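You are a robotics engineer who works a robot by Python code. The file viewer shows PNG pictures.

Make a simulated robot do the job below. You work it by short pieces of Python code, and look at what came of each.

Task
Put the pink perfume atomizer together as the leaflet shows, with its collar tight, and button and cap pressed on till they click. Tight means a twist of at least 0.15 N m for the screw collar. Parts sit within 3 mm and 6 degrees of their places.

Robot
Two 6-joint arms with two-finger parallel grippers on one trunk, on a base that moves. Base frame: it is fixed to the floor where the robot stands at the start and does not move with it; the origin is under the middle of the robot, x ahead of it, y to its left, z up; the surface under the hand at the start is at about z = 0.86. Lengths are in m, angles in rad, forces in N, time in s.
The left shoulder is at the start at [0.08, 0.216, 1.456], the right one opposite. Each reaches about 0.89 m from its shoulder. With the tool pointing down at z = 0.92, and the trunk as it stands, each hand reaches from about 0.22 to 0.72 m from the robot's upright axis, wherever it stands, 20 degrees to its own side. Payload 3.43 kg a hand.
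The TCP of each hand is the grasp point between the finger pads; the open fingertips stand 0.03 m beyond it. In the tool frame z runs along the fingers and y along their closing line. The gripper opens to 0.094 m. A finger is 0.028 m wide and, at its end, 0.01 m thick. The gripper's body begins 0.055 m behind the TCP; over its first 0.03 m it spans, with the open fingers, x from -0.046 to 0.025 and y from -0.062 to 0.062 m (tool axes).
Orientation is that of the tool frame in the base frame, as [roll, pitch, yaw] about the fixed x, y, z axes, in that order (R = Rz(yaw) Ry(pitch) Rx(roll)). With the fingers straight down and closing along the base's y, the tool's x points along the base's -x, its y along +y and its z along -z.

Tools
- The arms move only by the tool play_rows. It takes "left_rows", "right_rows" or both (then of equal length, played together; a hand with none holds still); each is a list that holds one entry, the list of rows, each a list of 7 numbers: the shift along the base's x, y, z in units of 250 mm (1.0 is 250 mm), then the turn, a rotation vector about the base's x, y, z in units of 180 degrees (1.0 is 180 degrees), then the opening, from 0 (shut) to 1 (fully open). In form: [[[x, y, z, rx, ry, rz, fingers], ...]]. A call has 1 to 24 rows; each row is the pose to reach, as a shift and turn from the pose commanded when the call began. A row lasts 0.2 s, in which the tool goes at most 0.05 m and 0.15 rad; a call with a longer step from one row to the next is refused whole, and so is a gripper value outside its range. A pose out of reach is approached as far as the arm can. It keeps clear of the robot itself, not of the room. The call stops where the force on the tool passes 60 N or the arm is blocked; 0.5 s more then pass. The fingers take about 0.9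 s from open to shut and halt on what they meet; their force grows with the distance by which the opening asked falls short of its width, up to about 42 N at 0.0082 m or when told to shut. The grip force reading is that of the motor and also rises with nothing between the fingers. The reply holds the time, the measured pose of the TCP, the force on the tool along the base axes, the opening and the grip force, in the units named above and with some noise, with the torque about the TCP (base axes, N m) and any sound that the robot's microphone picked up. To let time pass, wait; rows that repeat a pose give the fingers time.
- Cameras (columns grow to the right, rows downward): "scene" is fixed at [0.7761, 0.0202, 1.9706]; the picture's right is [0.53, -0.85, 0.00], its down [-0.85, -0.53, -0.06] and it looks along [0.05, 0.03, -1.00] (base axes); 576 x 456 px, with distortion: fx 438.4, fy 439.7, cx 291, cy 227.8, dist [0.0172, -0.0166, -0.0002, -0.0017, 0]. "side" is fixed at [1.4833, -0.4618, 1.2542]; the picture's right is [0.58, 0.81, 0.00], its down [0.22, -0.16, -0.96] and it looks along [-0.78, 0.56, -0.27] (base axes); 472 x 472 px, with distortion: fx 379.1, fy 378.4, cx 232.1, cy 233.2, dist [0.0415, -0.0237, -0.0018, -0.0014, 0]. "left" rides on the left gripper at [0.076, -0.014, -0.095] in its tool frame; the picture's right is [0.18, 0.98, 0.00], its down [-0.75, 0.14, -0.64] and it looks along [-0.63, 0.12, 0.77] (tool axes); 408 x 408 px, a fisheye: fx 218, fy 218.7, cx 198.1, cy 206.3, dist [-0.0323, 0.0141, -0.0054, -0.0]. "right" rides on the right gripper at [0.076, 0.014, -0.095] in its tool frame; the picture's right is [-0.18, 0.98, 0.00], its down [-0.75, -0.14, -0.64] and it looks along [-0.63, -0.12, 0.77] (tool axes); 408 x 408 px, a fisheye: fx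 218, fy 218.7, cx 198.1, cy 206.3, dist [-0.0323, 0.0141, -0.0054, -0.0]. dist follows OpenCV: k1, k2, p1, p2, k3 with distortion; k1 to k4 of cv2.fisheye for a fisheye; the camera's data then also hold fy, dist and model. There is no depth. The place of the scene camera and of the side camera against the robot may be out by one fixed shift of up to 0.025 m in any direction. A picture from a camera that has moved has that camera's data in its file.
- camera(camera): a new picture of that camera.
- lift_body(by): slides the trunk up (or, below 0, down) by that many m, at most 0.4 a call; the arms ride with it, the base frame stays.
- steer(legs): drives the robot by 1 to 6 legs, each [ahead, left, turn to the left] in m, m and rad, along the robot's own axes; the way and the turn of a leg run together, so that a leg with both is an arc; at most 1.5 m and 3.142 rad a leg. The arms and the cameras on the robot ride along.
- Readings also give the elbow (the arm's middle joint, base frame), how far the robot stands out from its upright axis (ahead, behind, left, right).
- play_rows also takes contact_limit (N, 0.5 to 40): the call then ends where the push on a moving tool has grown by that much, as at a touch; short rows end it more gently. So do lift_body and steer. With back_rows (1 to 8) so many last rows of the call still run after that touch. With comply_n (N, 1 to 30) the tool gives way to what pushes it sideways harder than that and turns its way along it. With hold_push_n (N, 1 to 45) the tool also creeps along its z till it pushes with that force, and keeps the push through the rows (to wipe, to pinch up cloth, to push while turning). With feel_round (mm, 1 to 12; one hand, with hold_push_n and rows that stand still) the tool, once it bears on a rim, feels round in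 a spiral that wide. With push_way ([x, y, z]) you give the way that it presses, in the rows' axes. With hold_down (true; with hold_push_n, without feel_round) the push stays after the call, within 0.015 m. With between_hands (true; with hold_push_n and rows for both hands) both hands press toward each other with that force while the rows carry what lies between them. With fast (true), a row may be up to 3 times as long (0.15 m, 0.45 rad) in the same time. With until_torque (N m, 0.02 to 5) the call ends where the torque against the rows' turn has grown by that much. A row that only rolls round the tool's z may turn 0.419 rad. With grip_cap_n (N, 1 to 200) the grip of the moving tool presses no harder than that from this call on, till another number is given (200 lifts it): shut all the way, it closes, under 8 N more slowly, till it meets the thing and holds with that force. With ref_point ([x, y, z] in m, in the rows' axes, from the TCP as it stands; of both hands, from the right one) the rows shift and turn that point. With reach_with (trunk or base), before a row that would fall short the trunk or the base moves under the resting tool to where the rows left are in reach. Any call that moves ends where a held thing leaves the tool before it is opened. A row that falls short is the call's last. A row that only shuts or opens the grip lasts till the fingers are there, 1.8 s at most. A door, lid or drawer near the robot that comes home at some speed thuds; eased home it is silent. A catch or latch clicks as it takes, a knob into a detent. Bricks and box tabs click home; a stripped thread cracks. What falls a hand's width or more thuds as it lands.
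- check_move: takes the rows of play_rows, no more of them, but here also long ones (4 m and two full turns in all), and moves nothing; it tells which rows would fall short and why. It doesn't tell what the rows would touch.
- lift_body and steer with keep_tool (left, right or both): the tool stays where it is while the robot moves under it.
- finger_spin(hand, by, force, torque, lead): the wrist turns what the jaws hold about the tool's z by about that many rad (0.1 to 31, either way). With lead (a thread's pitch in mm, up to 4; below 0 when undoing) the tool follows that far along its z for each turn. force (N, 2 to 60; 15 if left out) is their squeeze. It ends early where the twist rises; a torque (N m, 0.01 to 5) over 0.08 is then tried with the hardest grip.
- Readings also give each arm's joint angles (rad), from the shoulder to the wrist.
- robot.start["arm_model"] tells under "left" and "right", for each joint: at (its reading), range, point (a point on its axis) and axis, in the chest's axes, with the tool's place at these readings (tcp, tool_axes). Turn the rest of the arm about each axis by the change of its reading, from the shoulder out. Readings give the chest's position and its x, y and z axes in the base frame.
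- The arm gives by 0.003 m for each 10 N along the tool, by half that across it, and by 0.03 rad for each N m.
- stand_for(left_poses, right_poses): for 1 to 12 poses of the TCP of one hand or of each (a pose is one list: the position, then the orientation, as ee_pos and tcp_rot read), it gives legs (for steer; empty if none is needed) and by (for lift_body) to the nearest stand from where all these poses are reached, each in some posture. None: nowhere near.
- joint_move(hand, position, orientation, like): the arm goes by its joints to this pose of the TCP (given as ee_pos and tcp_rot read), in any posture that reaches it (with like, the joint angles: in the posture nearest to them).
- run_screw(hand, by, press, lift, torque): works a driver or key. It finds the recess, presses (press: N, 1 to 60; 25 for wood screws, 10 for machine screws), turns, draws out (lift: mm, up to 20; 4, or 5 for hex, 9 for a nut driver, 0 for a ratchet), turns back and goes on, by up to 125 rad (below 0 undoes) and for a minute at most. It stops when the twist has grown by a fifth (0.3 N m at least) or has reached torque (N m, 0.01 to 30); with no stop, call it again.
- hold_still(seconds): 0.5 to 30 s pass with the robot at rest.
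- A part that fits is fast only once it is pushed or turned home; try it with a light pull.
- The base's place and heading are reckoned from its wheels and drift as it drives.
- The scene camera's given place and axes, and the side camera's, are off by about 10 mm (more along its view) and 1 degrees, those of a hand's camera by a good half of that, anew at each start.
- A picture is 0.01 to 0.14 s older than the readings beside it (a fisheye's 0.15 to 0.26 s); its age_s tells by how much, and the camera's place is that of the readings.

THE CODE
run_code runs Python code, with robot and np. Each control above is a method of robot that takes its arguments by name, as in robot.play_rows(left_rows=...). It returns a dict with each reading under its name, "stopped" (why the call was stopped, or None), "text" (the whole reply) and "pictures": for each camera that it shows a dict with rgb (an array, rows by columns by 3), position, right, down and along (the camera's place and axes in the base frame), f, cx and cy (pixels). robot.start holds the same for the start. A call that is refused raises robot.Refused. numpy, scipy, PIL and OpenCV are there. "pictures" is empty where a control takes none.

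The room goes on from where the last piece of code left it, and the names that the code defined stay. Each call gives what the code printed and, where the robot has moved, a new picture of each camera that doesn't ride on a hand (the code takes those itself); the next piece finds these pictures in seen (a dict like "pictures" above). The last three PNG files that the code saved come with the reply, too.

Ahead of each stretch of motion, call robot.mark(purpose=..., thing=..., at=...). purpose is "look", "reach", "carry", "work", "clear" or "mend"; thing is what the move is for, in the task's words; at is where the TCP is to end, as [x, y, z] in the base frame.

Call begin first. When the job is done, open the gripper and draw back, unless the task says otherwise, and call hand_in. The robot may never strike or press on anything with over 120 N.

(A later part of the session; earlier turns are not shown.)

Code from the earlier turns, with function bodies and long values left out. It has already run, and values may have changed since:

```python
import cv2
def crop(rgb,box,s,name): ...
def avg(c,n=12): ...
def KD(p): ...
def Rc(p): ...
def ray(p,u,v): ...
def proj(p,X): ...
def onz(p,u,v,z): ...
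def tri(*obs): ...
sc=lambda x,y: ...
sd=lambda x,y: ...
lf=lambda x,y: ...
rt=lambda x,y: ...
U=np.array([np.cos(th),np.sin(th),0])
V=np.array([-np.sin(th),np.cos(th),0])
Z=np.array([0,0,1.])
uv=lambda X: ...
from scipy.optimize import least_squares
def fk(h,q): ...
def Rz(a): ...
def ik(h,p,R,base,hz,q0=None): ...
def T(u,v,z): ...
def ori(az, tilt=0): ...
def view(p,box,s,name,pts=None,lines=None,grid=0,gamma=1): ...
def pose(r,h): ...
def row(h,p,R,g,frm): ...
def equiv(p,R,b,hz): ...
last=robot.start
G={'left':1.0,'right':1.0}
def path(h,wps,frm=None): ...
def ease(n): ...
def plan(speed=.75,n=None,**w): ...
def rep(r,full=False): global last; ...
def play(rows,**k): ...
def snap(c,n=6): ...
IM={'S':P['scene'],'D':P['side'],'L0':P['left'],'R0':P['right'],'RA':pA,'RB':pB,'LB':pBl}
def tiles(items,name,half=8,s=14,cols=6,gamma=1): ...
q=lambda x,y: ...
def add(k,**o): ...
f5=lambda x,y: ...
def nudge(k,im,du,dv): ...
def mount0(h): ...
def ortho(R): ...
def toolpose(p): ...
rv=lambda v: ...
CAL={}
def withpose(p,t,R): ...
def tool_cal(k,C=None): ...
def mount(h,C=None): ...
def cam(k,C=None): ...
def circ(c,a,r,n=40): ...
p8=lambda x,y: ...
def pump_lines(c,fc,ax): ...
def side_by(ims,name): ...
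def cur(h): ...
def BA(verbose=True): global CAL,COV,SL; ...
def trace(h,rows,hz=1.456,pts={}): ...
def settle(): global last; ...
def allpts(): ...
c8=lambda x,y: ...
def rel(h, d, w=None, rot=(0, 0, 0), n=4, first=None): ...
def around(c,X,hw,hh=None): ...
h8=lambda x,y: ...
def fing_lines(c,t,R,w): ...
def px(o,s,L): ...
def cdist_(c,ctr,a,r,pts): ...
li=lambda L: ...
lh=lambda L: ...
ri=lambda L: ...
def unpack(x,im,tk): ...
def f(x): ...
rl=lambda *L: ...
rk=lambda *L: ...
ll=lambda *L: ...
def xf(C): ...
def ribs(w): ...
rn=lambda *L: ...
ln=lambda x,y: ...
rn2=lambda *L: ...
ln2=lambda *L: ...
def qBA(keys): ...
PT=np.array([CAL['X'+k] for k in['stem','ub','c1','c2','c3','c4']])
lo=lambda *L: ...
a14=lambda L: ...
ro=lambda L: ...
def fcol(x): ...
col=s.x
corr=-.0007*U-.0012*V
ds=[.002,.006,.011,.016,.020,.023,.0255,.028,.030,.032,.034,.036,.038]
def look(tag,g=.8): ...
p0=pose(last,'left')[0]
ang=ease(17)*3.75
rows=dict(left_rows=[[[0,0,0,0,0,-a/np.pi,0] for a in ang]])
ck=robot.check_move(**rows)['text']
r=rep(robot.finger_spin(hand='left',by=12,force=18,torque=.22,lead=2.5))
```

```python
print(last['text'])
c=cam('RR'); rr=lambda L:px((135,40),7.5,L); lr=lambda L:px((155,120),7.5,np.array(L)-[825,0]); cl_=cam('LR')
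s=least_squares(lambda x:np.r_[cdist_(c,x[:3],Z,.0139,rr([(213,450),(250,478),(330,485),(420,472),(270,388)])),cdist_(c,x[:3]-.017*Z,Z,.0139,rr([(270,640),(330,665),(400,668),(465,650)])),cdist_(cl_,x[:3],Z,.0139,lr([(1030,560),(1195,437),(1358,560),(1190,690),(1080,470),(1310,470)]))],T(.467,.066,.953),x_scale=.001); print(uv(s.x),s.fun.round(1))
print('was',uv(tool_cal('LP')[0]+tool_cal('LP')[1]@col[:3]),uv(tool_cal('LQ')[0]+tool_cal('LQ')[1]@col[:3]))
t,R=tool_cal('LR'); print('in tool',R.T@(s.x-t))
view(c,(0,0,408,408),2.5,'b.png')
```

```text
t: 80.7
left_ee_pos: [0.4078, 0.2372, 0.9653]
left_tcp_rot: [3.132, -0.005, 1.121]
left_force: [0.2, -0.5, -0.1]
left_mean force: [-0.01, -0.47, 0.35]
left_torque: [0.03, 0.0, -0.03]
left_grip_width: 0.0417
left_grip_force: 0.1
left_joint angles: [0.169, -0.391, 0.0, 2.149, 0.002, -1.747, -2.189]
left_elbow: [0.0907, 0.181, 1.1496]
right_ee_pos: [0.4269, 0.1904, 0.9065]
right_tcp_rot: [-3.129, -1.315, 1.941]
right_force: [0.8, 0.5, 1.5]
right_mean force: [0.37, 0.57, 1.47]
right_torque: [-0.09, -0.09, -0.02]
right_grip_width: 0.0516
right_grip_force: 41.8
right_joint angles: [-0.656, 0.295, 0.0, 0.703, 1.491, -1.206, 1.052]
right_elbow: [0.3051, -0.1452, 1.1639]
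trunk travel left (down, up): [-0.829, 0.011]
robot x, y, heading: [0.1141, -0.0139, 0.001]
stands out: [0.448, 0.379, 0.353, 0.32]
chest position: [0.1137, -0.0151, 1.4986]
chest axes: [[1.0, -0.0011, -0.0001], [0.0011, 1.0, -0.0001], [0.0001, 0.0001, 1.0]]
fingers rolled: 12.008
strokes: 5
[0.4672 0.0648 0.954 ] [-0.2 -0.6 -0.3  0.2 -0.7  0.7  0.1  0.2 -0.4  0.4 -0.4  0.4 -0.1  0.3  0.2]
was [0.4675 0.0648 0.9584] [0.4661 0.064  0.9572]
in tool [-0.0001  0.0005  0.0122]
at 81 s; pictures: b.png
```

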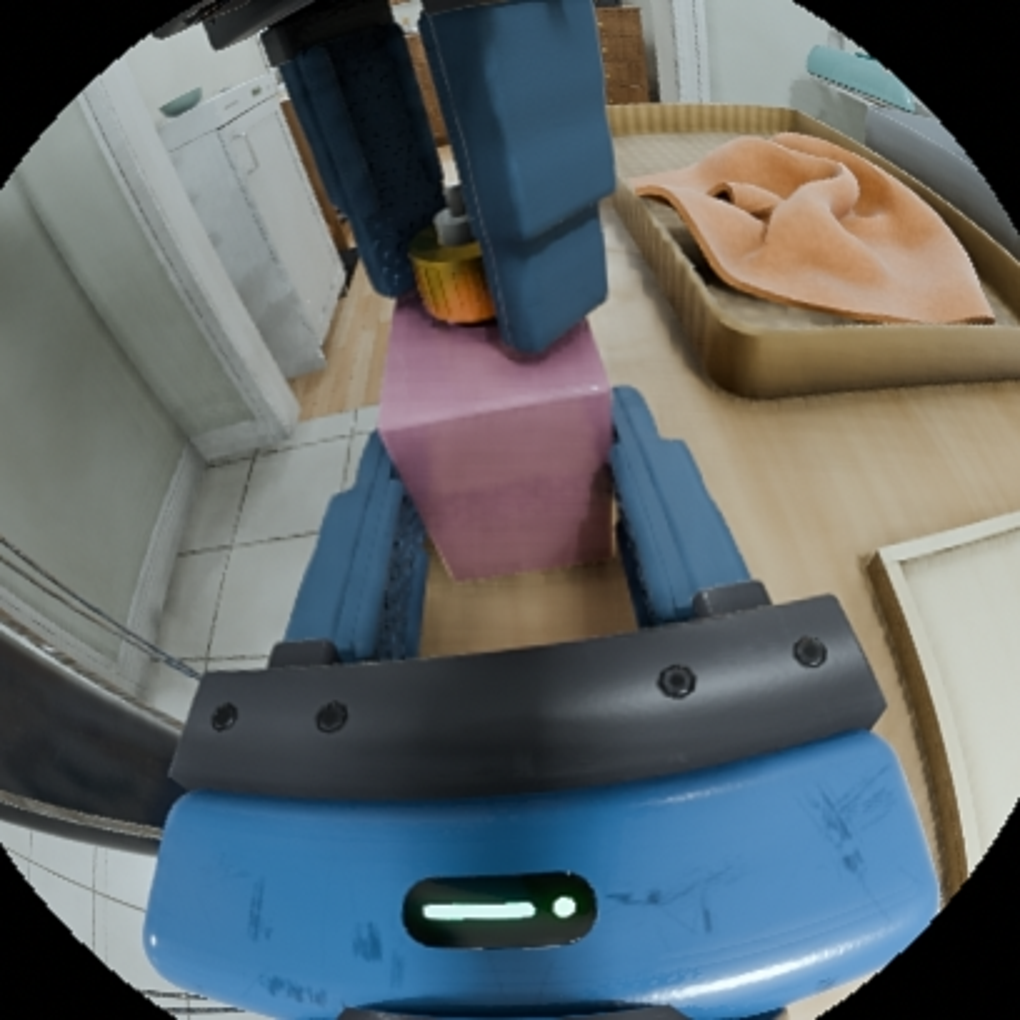

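```python
rows=rel('left',.0025*Z,rot=(0,0,2.6),n=9)
ck=robot.check_move(**rows)['text']; print(ck); assert 'every row' in ck
play(rows)
r=rep(robot.finger_spin(hand='left',by=9,force=18,torque=.22,lead=2.0))
G['left']=last['left_grip_width']/.094
print(last['left_tcp_rot'],last['left_joint angles'])
look('S')
```

```text
every row is in reach
t: 82.8
left joints allow a turn about the tool's z of: [3.316, -2.443]
robot x, y, heading: [0.1141, -0.0139, 0.001]
chest position: [0.1138, -0.0152, 1.4986]
left uvz [0.4685 0.0652 0.9689] z [-0.0038  0.0039 -1.    ] F [ 0.4  0.2 -0.3] T [-0.01, -0.01, 0.0] w 0.0417 0.0
right uvz [0.4673 0.0147 0.9065] z [ 0.0031  0.9664 -0.2569] F [1.1 0.4 1.7] T [-0.07, -0.13, -0.07] w 0.0516 41.8
t: 99.5
robot x, y, heading: [0.1141, -0.0139, 0.001]
chest position: [0.1138, -0.0152, 1.4986]
fingers rolled: 3.229
strokes: 4
stopped: the twist at the wrist rose to the torque asked for
left uvz [0.4689 0.0637 0.9665] z [-0.0099 -0.0014 -0.9999] F [-0.9 -0.2  0. ] T [0.0, 0.01, 0.02] w 0.0417 0.0
right uvz [0.4672 0.0149 0.9065] z [ 0.0031  0.9664 -0.2569] F [-0.6  0.9  0.9] T [0.18, 0.01, -0.09] w 0.0516 41.2
[-3.141, -0.01, -2.674] [0.168, -0.379, 0.0, 2.142, 0.002, -1.772, 0.304]
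snap 38 left
snap 39 right
at 99 s; pictures: scene, side, a.png
```

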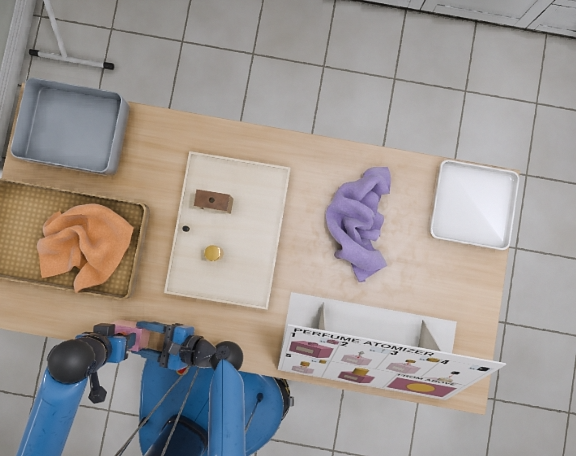

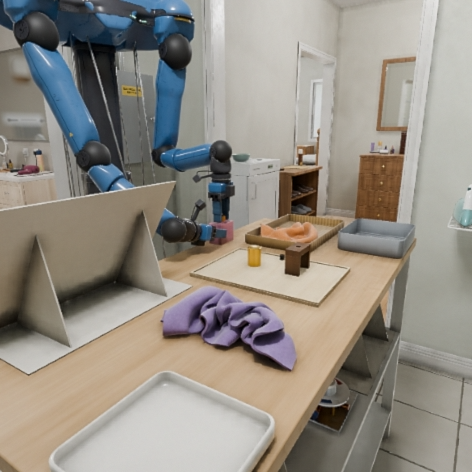

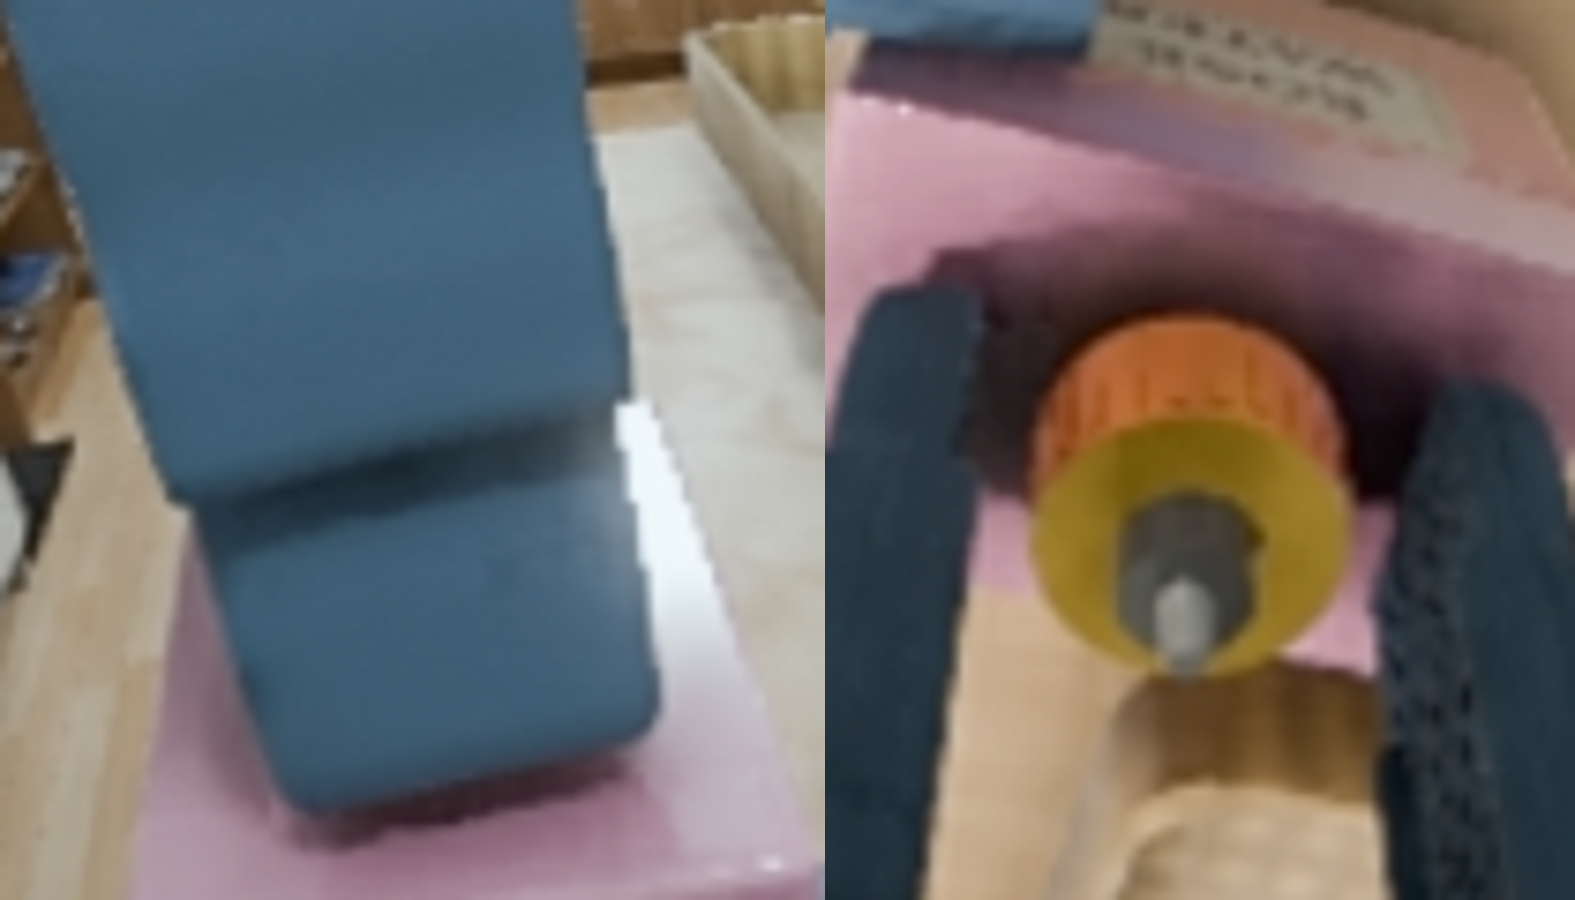

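```python
Xb=CAL['Xbutton']; p0,R0_=cur('left')
rows=plan(speed=.85,left=[(np.r_[p0[:2],1.006],ori(4.6),.040),(T(.60,.022,1.0),ori(-50),.032),(np.r_[Xb[:2],.932],ori(-100),.026)])
ck=robot.check_move(**rows)['text']; print(len(rows['left_rows'][0]),ck); assert 'every row' in ck
print(np.array([uv(p0+.25*np.array(r[:3])) for r in rows['left_rows'][0]]))
robot.mark(purpose='reach',thing='button',at=[float(Xb[0]),float(Xb[1]),.901])
play(rows); settle()
IM['LT']=snap('left'); IM['RT']=snap('right')
c=cam('LT')
view(c,(0,0,408,408),2.5,'a.png',pts=proj(c,allpts()))
bx=around(c,Xb-.007*Z,22); print(bx)
side_by([view(c,bx,16,None,lines=[proj(c,circ(Xb-d*Z,Z,.007)) for d in(0,.014)],gamma=.7),view(c,bx,16,None,gamma=.7)],'b.png')
view(cam('RT'),(155,65,225,145),12,'c.png',pts=proj(cam('RT'),PT))
```

```text
17 every row is in reach
[[ 0.4686  0.0638  0.9832]
 [ 0.4728  0.0624  1.0059]
 [ 0.4895  0.057   1.0054]
 [ 0.5065  0.0516  1.0048]
 [ 0.5237  0.0461  1.0041]
 [ 0.541   0.0406  1.0034]
 [ 0.5586  0.035   1.0026]
 [ 0.5764  0.0294  1.0016]
 [ 0.5946  0.0237  1.0004]
 [ 0.6135  0.0178  0.9981]
 [ 0.6329  0.0119  0.9926]
 [ 0.6528  0.0058  0.9845]
 [ 0.6731 -0.0003  0.9741]
 [ 0.6939 -0.0065  0.962 ]
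 [ 0.7151 -0.0128  0.9488]
 [ 0.7323 -0.0179  0.9377]
 [ 0.741  -0.0204  0.932 ]]
t: 103.4
left joints allow a turn about the tool's z of: [1.396, -4.363]
robot x, y, heading: [0.1141, -0.0139, 0.001]
chest position: [0.1136, -0.0152, 1.4986]
left uvz [ 0.7407 -0.0195  0.9337] z [ 0.0008  0.0009 -1.    ] F [-0.3  0.2 -0.3] T [-0.01, 0.0, -0.01] w 0.0259 0.1
right uvz [0.4672 0.0148 0.9065] z [ 0.0022  0.9664 -0.2569] F [-0.1 -1.   2.2] T [-0.09, -0.04, -0.05] w 0.0516 41.7
snap 40 left
snap 41 right
(np.int64(182), np.int64(139), np.int64(226), np.int64(183))
at 104 s; pictures: scene, side, a.png, b.png, c.png
```

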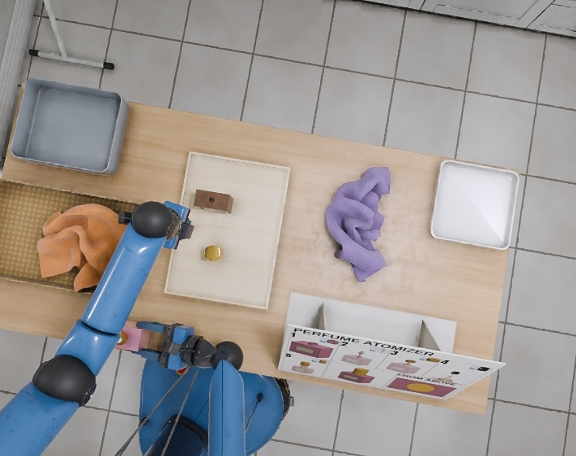

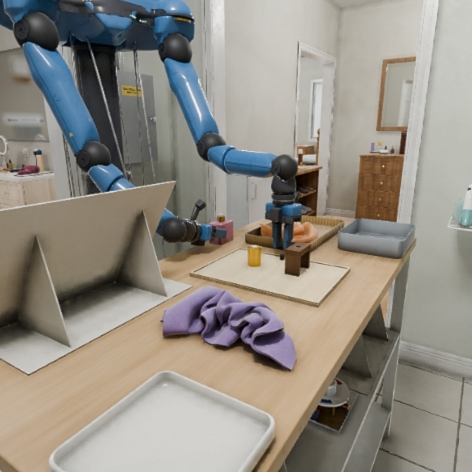

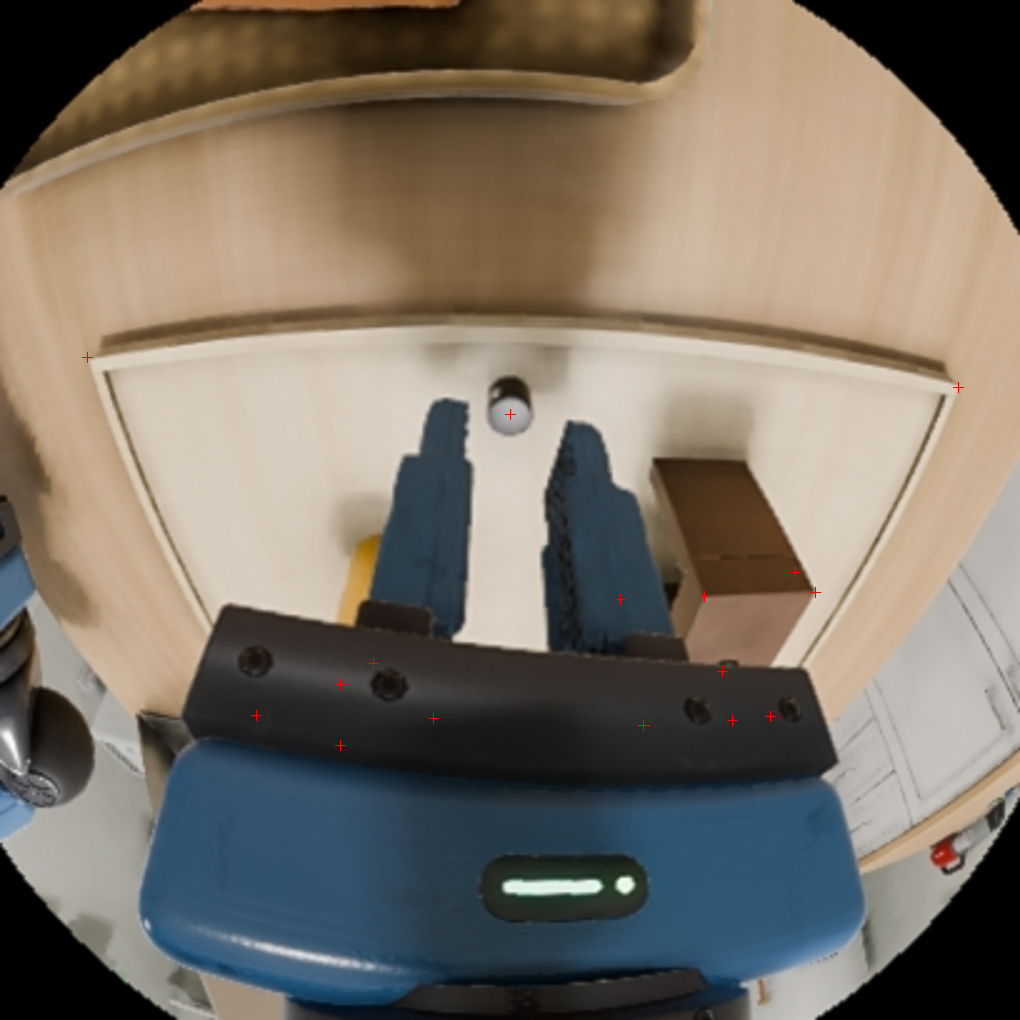

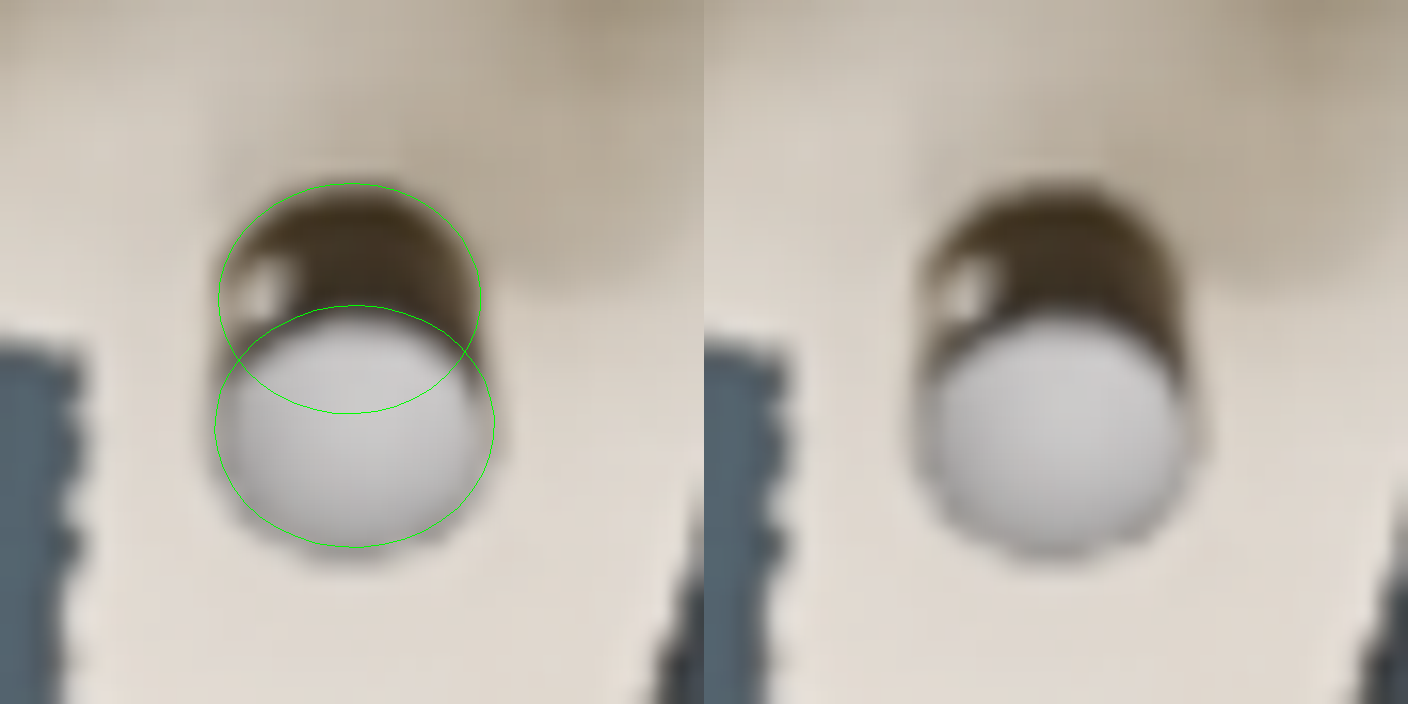

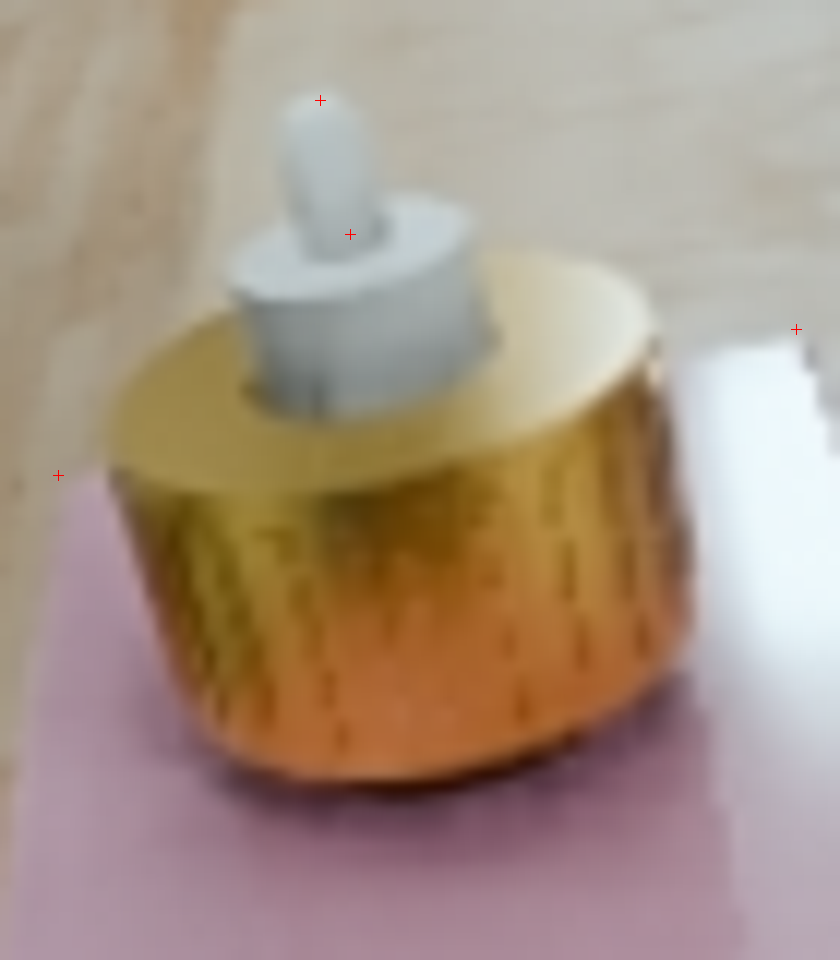

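```python
lt=lambda *L:tuple(px((182,139),16,L))
add('button',LT=lt(357,440)); add('trayNL',LT=q(87,357)); add('trayFL',LT=q(960,387)); add('st3',LT=q(704,596)); add('st4',LT=q(815,591))
qBA(['Xbutton','left','imLT','Xcaptop']); Xb=CAL['Xbutton']; c=cam('LT'); t,R=tool_cal('LT')
s=least_squares(lambda x:proj(c,Xb+T(.0074*np.cos(x[0]),.0074*np.sin(x[0]),x[1]))[0]-lt(268,286),[2,-.005],x_scale=[1,.01]); noz=np.degrees(s.x[0]); print('nozzle az',noz,s.x[1])
d=Xb-t; print(uv(d))
play(rel('left',(d[2]+.0195)*Z,w=.024,n=5,first=np.r_[d[:2],0]))
assert last['stopped'] is None
play(dict(left_rows=[[[0,0,0,0,0,0,0]]]),grip_cap_n=28)
IM['LU']=snap('left'); c=cam('LU'); t,R=tool_cal('LU'); print('in tool',R.T@(Xb-t))
bx=(180,160,230,215)
side_by([view(c,bx,15,None,lines=[proj(c,circ(Xb-d*Z,Z,.0072)) for d in(0,.015)],gamma=.6),view(c,bx,15,None,gamma=.5)],'b.png')
```

```text
D captop(0.1,1.1) trayNL(-0.7,-0.1)
L0 b3low(0.3,-0.7)
LE captop(1.1,-0.3) st2(1.1,-0.0)
RK b3(-0.7,0.2)
S leafc(-0.7,0.3)
left [ 7.5 -4.5 -4.5  4.3 -9.5 -6.3] [0.4 0.4 0.6 2.  2.1 1.5]
imLT [ 0.1 -0.  -0.  -0.1  0.   0.1] 
Xcaptop [ 0.6923 -0.1033  0.9204] [0.6 0.5 0.7]
Xbutton [ 0.741  -0.0207  0.8814] [0.5 0.5 0.6]
nozzle az 127.31040186800516 -0.0047157559958638
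[ 0.0013 -0.001  -0.0525]
t: 105.3
left joints allow a turn about the tool's z of: [1.396, -4.363]
robot x, y, heading: [0.1141, -0.0139, 0.001]
chest position: [0.1139, -0.0153, 1.4986]
left uvz [ 0.7411 -0.0217  0.9   ] z [ 0.0009  0.0019 -1.    ] F [ 0.2 -0.3  0.4] T [-0.02, -0.02, -0.03] w 0.0259 0.0
right uvz [0.4672 0.0148 0.9065] z [ 0.0022  0.9664 -0.2569] F [-0.6  1.   1.1] T [-0.05, -0.05, -0.07] w 0.0516 41.6
t: 106.3
left joints allow a turn about the tool's z of: [1.396, -4.363]
robot x, y, heading: [0.1141, -0.0139, 0.001]
chest position: [0.1139, -0.0153, 1.4986]
left uvz [ 0.7416 -0.0219  0.8997] z [ 0.0011  0.0029 -1.    ] F [ 0.   0.5 -0.5] T [-0.01, 0.0, 0.01] w 0.0137 23.6
right uvz [0.4672 0.0148 0.9065] z [ 0.0022  0.9664 -0.2569] F [-0.5  0.2  1.1] T [0.03, -0.02, 0.04] w 0.0516 41.9
snap 42 left
in tool [ 0.0005 -0.0004  0.0181]
at 106 s; pictures: scene, side, b.png
```

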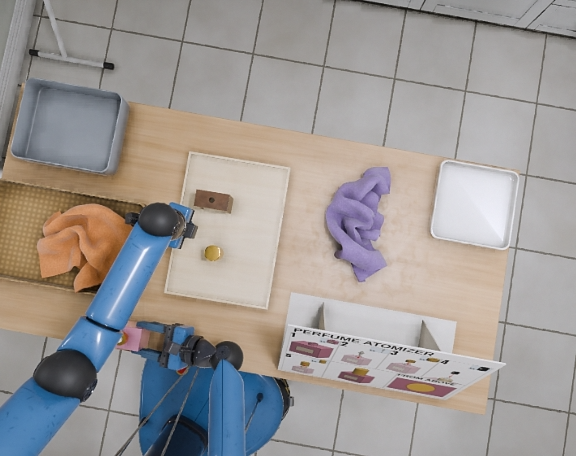

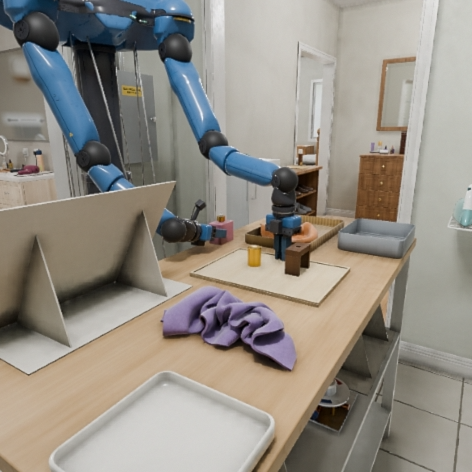

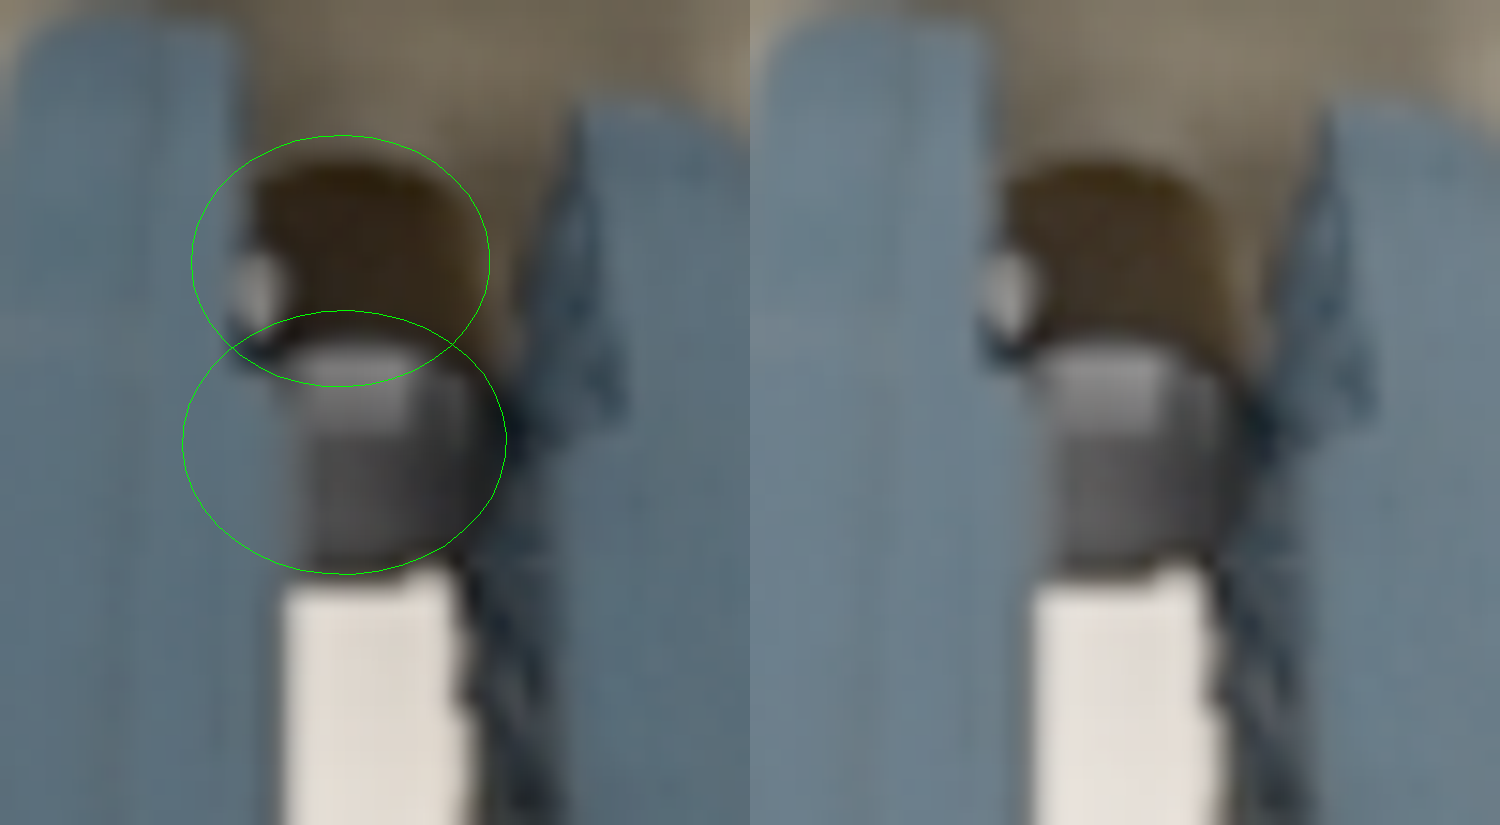

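```python
p0,R0_=cur('left'); Xs=T(.4679,.0650,.9675); tgt=np.r_[Xs[:2],1.0058]
rows=plan(speed=.8,left=[(p0+.04*Z-.004*U,ori(-99),None),(T(.58,.03,1.005),ori(-66),None),(tgt,ori(-46.5),None)])
ck=robot.check_move(**rows)['text']; print(len(rows['left_rows'][0]),ck); assert 'every row' in ck
robot.mark(purpose='carry',thing='button',at=(tgt-.012*Z).tolist())
play(rows); settle()
IM['LV']=snap('left'); IM['RV']=snap('right')
t,R=tool_cal('LV'); bt_=np.array([-.0003,0,.018]); cl_=cam('LV'); cr_=cam('RV'); Xcol=T(.4674,.0650,.953)
Ls=lambda c:[proj(c,circ(t+R@(bt_+d*Z),Z,.0071)) for d in(0,.0145)]+[proj(c,circ(Xcol-d*Z,Z,.0139)) for d in(0,.017)]+[proj(c,circ(Xs-d*Z,Z,r)) for d,r in[(0,.002),(.0077,.0059),(.0145,.0059)]]
side_by([view(cl_,(180,140,230,205),15,None,lines=Ls(cl_),gamma=.6),view(cl_,(180,140,230,205),15,None,gamma=.6)],'a.png')
side_by([view(cr_,(150,30,220,135),10,None,lines=Ls(cr_),gamma=.6),view(cr_,(150,30,220,135),10,None,gamma=.6)],'b.png')
view(cl_,(120,70,290,240),6.5,'c.png',pts=proj(cl_,PT),gamma=.8)
```

```text
11 every row is in reach
t: 108.9
left joints allow a turn about the tool's z of: [2.269, -3.491]
robot x, y, heading: [0.1141, -0.0139, 0.001]
chest position: [0.1137, -0.0153, 1.4986]
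left uvz [0.4664 0.0648 1.0069] z [-0.0013 -0.0067 -1.    ] F [-0.1 -0.4 -0.1] T [-0.04, 0.05, 0.04] w 0.0137 23.6
right uvz [0.4671 0.0146 0.9065] z [ 0.0031  0.9664 -0.2569] F [-0.4 -1.9  1.7] T [-0.05, -0.02, 0.03] w 0.0516 42.1
snap 43 left
snap 44 right
at 109 s; pictures: scene, side, a.png, b.png, c.png
```

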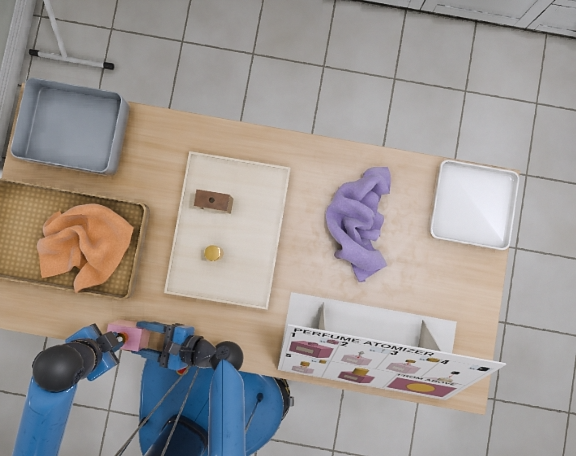

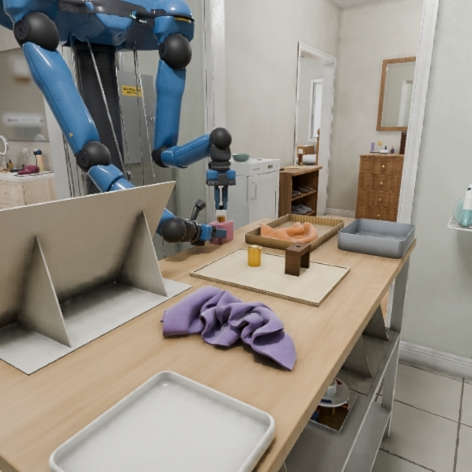

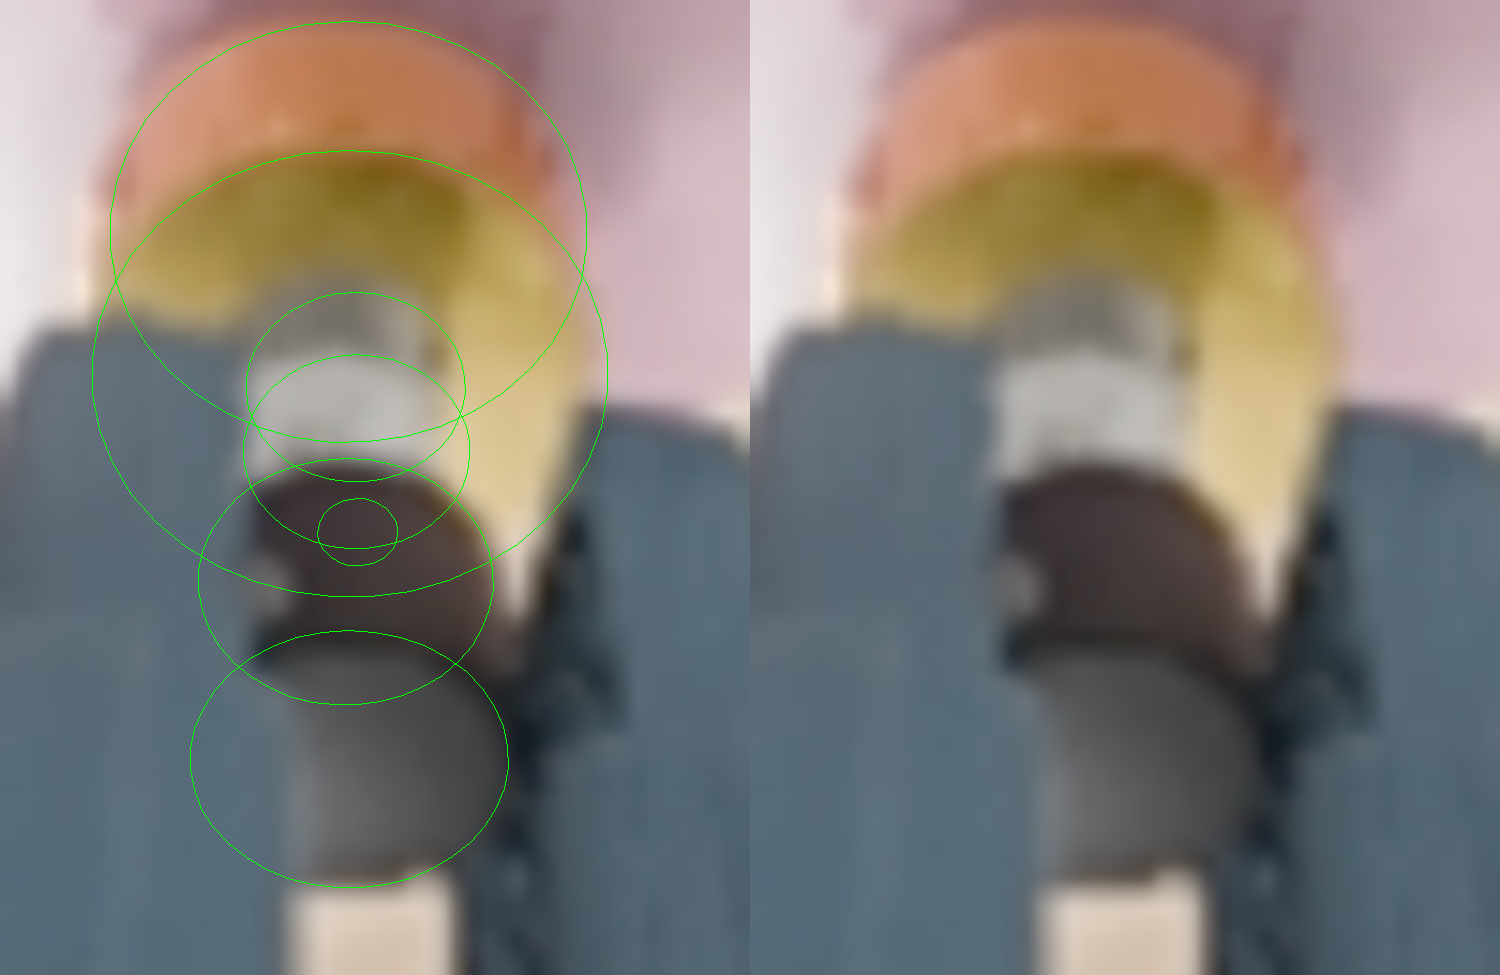

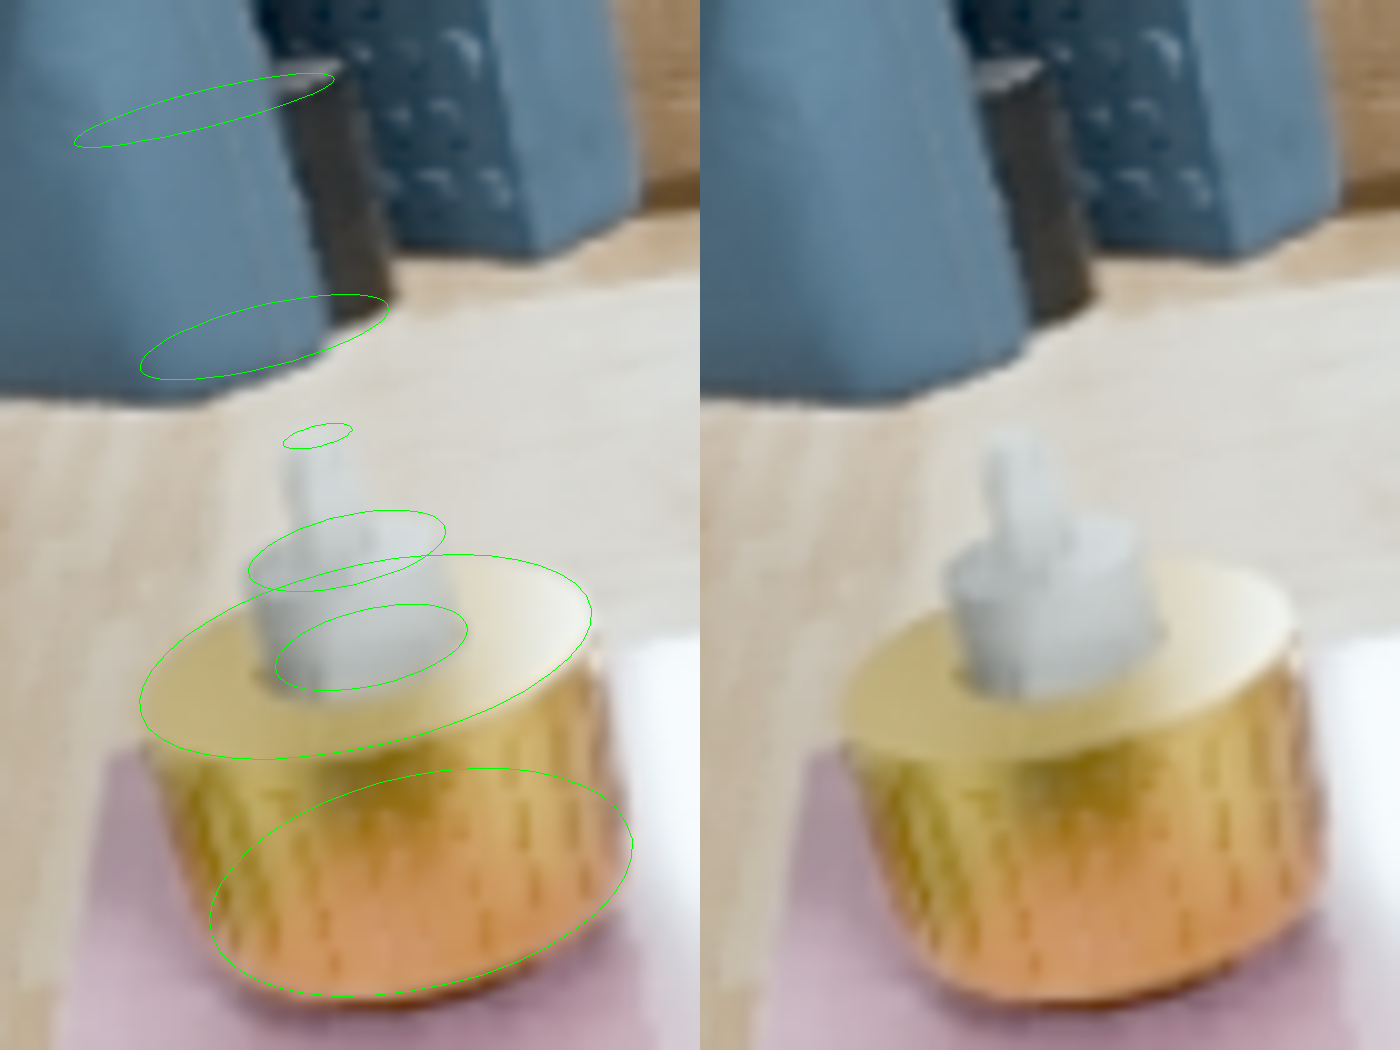

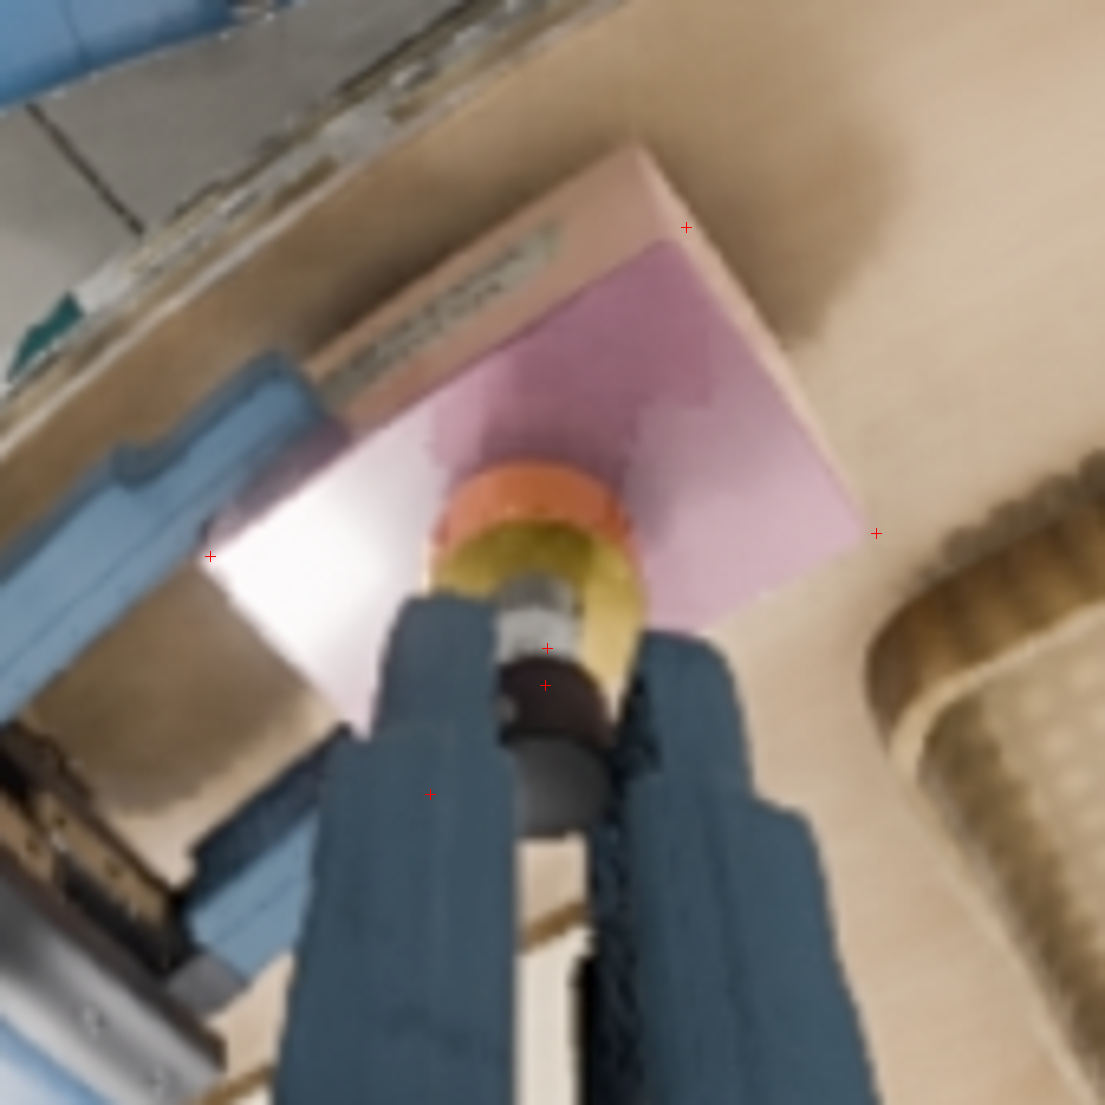

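```python
lv=lambda L:px((180,140),15,np.array(L)-[750,0]); rv_=lambda L:px((150,30),10,np.array(L)-[700,0]); rt_=lambda L:px((155,65),12,L)
sb=least_squares(lambda x:np.r_[cdist_(cl_,x[:3],Z,x[3],lv([(1095,463),(1020,480),(1180,492),(1235,555)])),cdist_(cl_,x[:3]+x[4]*Z,Z,x[3],lv([(1100,640),(1258,765),(1090,888),(1170,870),(1210,680)])),
  cdist_(cr_,x[:3],Z,x[3],rv_([(1097,298),(1070,320),(1035,332)])),cdist_(cr_,x[:3]+x[4]*Z,Z,x[3],rv_([(1045,66),(1000,59),(990,92)])),(x[3]-.0071)/.0003],np.r_[T(.466,.065,.974),.007,.0145],x_scale=.001)
su=least_squares(lambda x:np.r_[cdist_(cl_,x[:3],Z,.0059,lv([(1085,348),(1015,372),(1160,375),(1198,445)])),cdist_(cr_,x[:3],Z,.0059,rt_([(227,275),(290,300),(370,287),(440,255),(472,218),(420,195)]))],Xs-.008*Z,x_scale=.001)
sc_=least_squares(lambda x:np.r_[cdist_(cl_,x[:3],Z,.0139,lv([(1085,150),(920,205),(1255,205),(1343,360),(850,290)])),cdist_(cr_,x[:3],Z,.0139,rt_([(105,430),(170,480),(300,492),(450,463),(600,395),(655,315),(560,252),(190,330)]))],Xcol,x_scale=.001)
print('button bottom',uv(sb.x[:3]),sb.x[3:],sb.fun.round(1)); print('ub',uv(su.x),su.fun.round(1)); print('collar',uv(sc_.x),sc_.fun.round(1))
print(proj(cr_,su.x+.0078*Z),rv_((1012,437)),rt_((320,102)))
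g1=cv2.cvtColor(IM['RT']['rgb'],cv2.COLOR_RGB2GRAY)[80:140,150:230].astype(np.float32); g2=cv2.cvtColor(IM['RV']['rgb'],cv2.COLOR_RGB2GRAY)[80:140,150:230].astype(np.float32); print('shift',cv2.phaseCorrelate(g1,g2))
```

```text
button bottom [0.4666 0.0653 0.9751] [0.0071 0.0144] [ 0.3  0.4 -0.2 -0.4  0.1 -0.2 -0.8 -1.  -0.2  0.6  0.1 -0.3  0.9  0.5 -0.1  0.1]
ub [0.4674 0.0643 0.9598] [ 0.4  0.4 -0.  -0.4  0.1  0.1  0.1 -0.1  0.6  0.4]
collar [0.4674 0.0644 0.9531] [ 0.4  0.4  0.1 -0.4  0.3  0.  -0.5 -0.1 -0.   0.1  0.5  0.1 -0.2]
[[180.3755  73.5535]] [180.7  73.2] [181.1667  73.    ]
shift ((-0.027566825629243397, -0.024715729164260125), 0.8438198343912761)
at 109 s; pictures: none, as the robot has not moved
```

```python
corr=.0009*U-.0010*V
ds=[.0015,.004,.0065,.0085,.010,.0115,.013,.0145,.016]
play(dict(left_rows=[[[*((corr*min(1,(i+1)/2)-d*Z)/.25),0,0,0,0] for i,d in enumerate(ds)]]),contact_limit=4)
look('W',.6)
```

```text
t: 111.7
left joints allow a turn about the tool's z of: [2.269, -3.491]
robot x, y, heading: [0.1141, -0.0139, 0.001]
chest position: [0.1137, -0.0156, 1.4986]
stopped in row 9 (left hand): the force on the tool changed by as much as was asked; the commanded pose now lies on the row's line, as far along as the tool got
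left uvz [0.4679 0.0641 0.9937] z [-0.0035 -0.0088 -1.    ] F [-0.3 -2.   1.1] T [-0.06, -0.02, 0.01] w 0.0137 23.2
right uvz [0.4671 0.0147 0.9065] z [ 0.0031  0.9664 -0.2569] F [0.  0.6 1.7] T [-0.23, -0.13, -0.12] w 0.0516 41.9
snap 45 left
snap 46 right
at 112 s; pictures: scene, side, a.png
```

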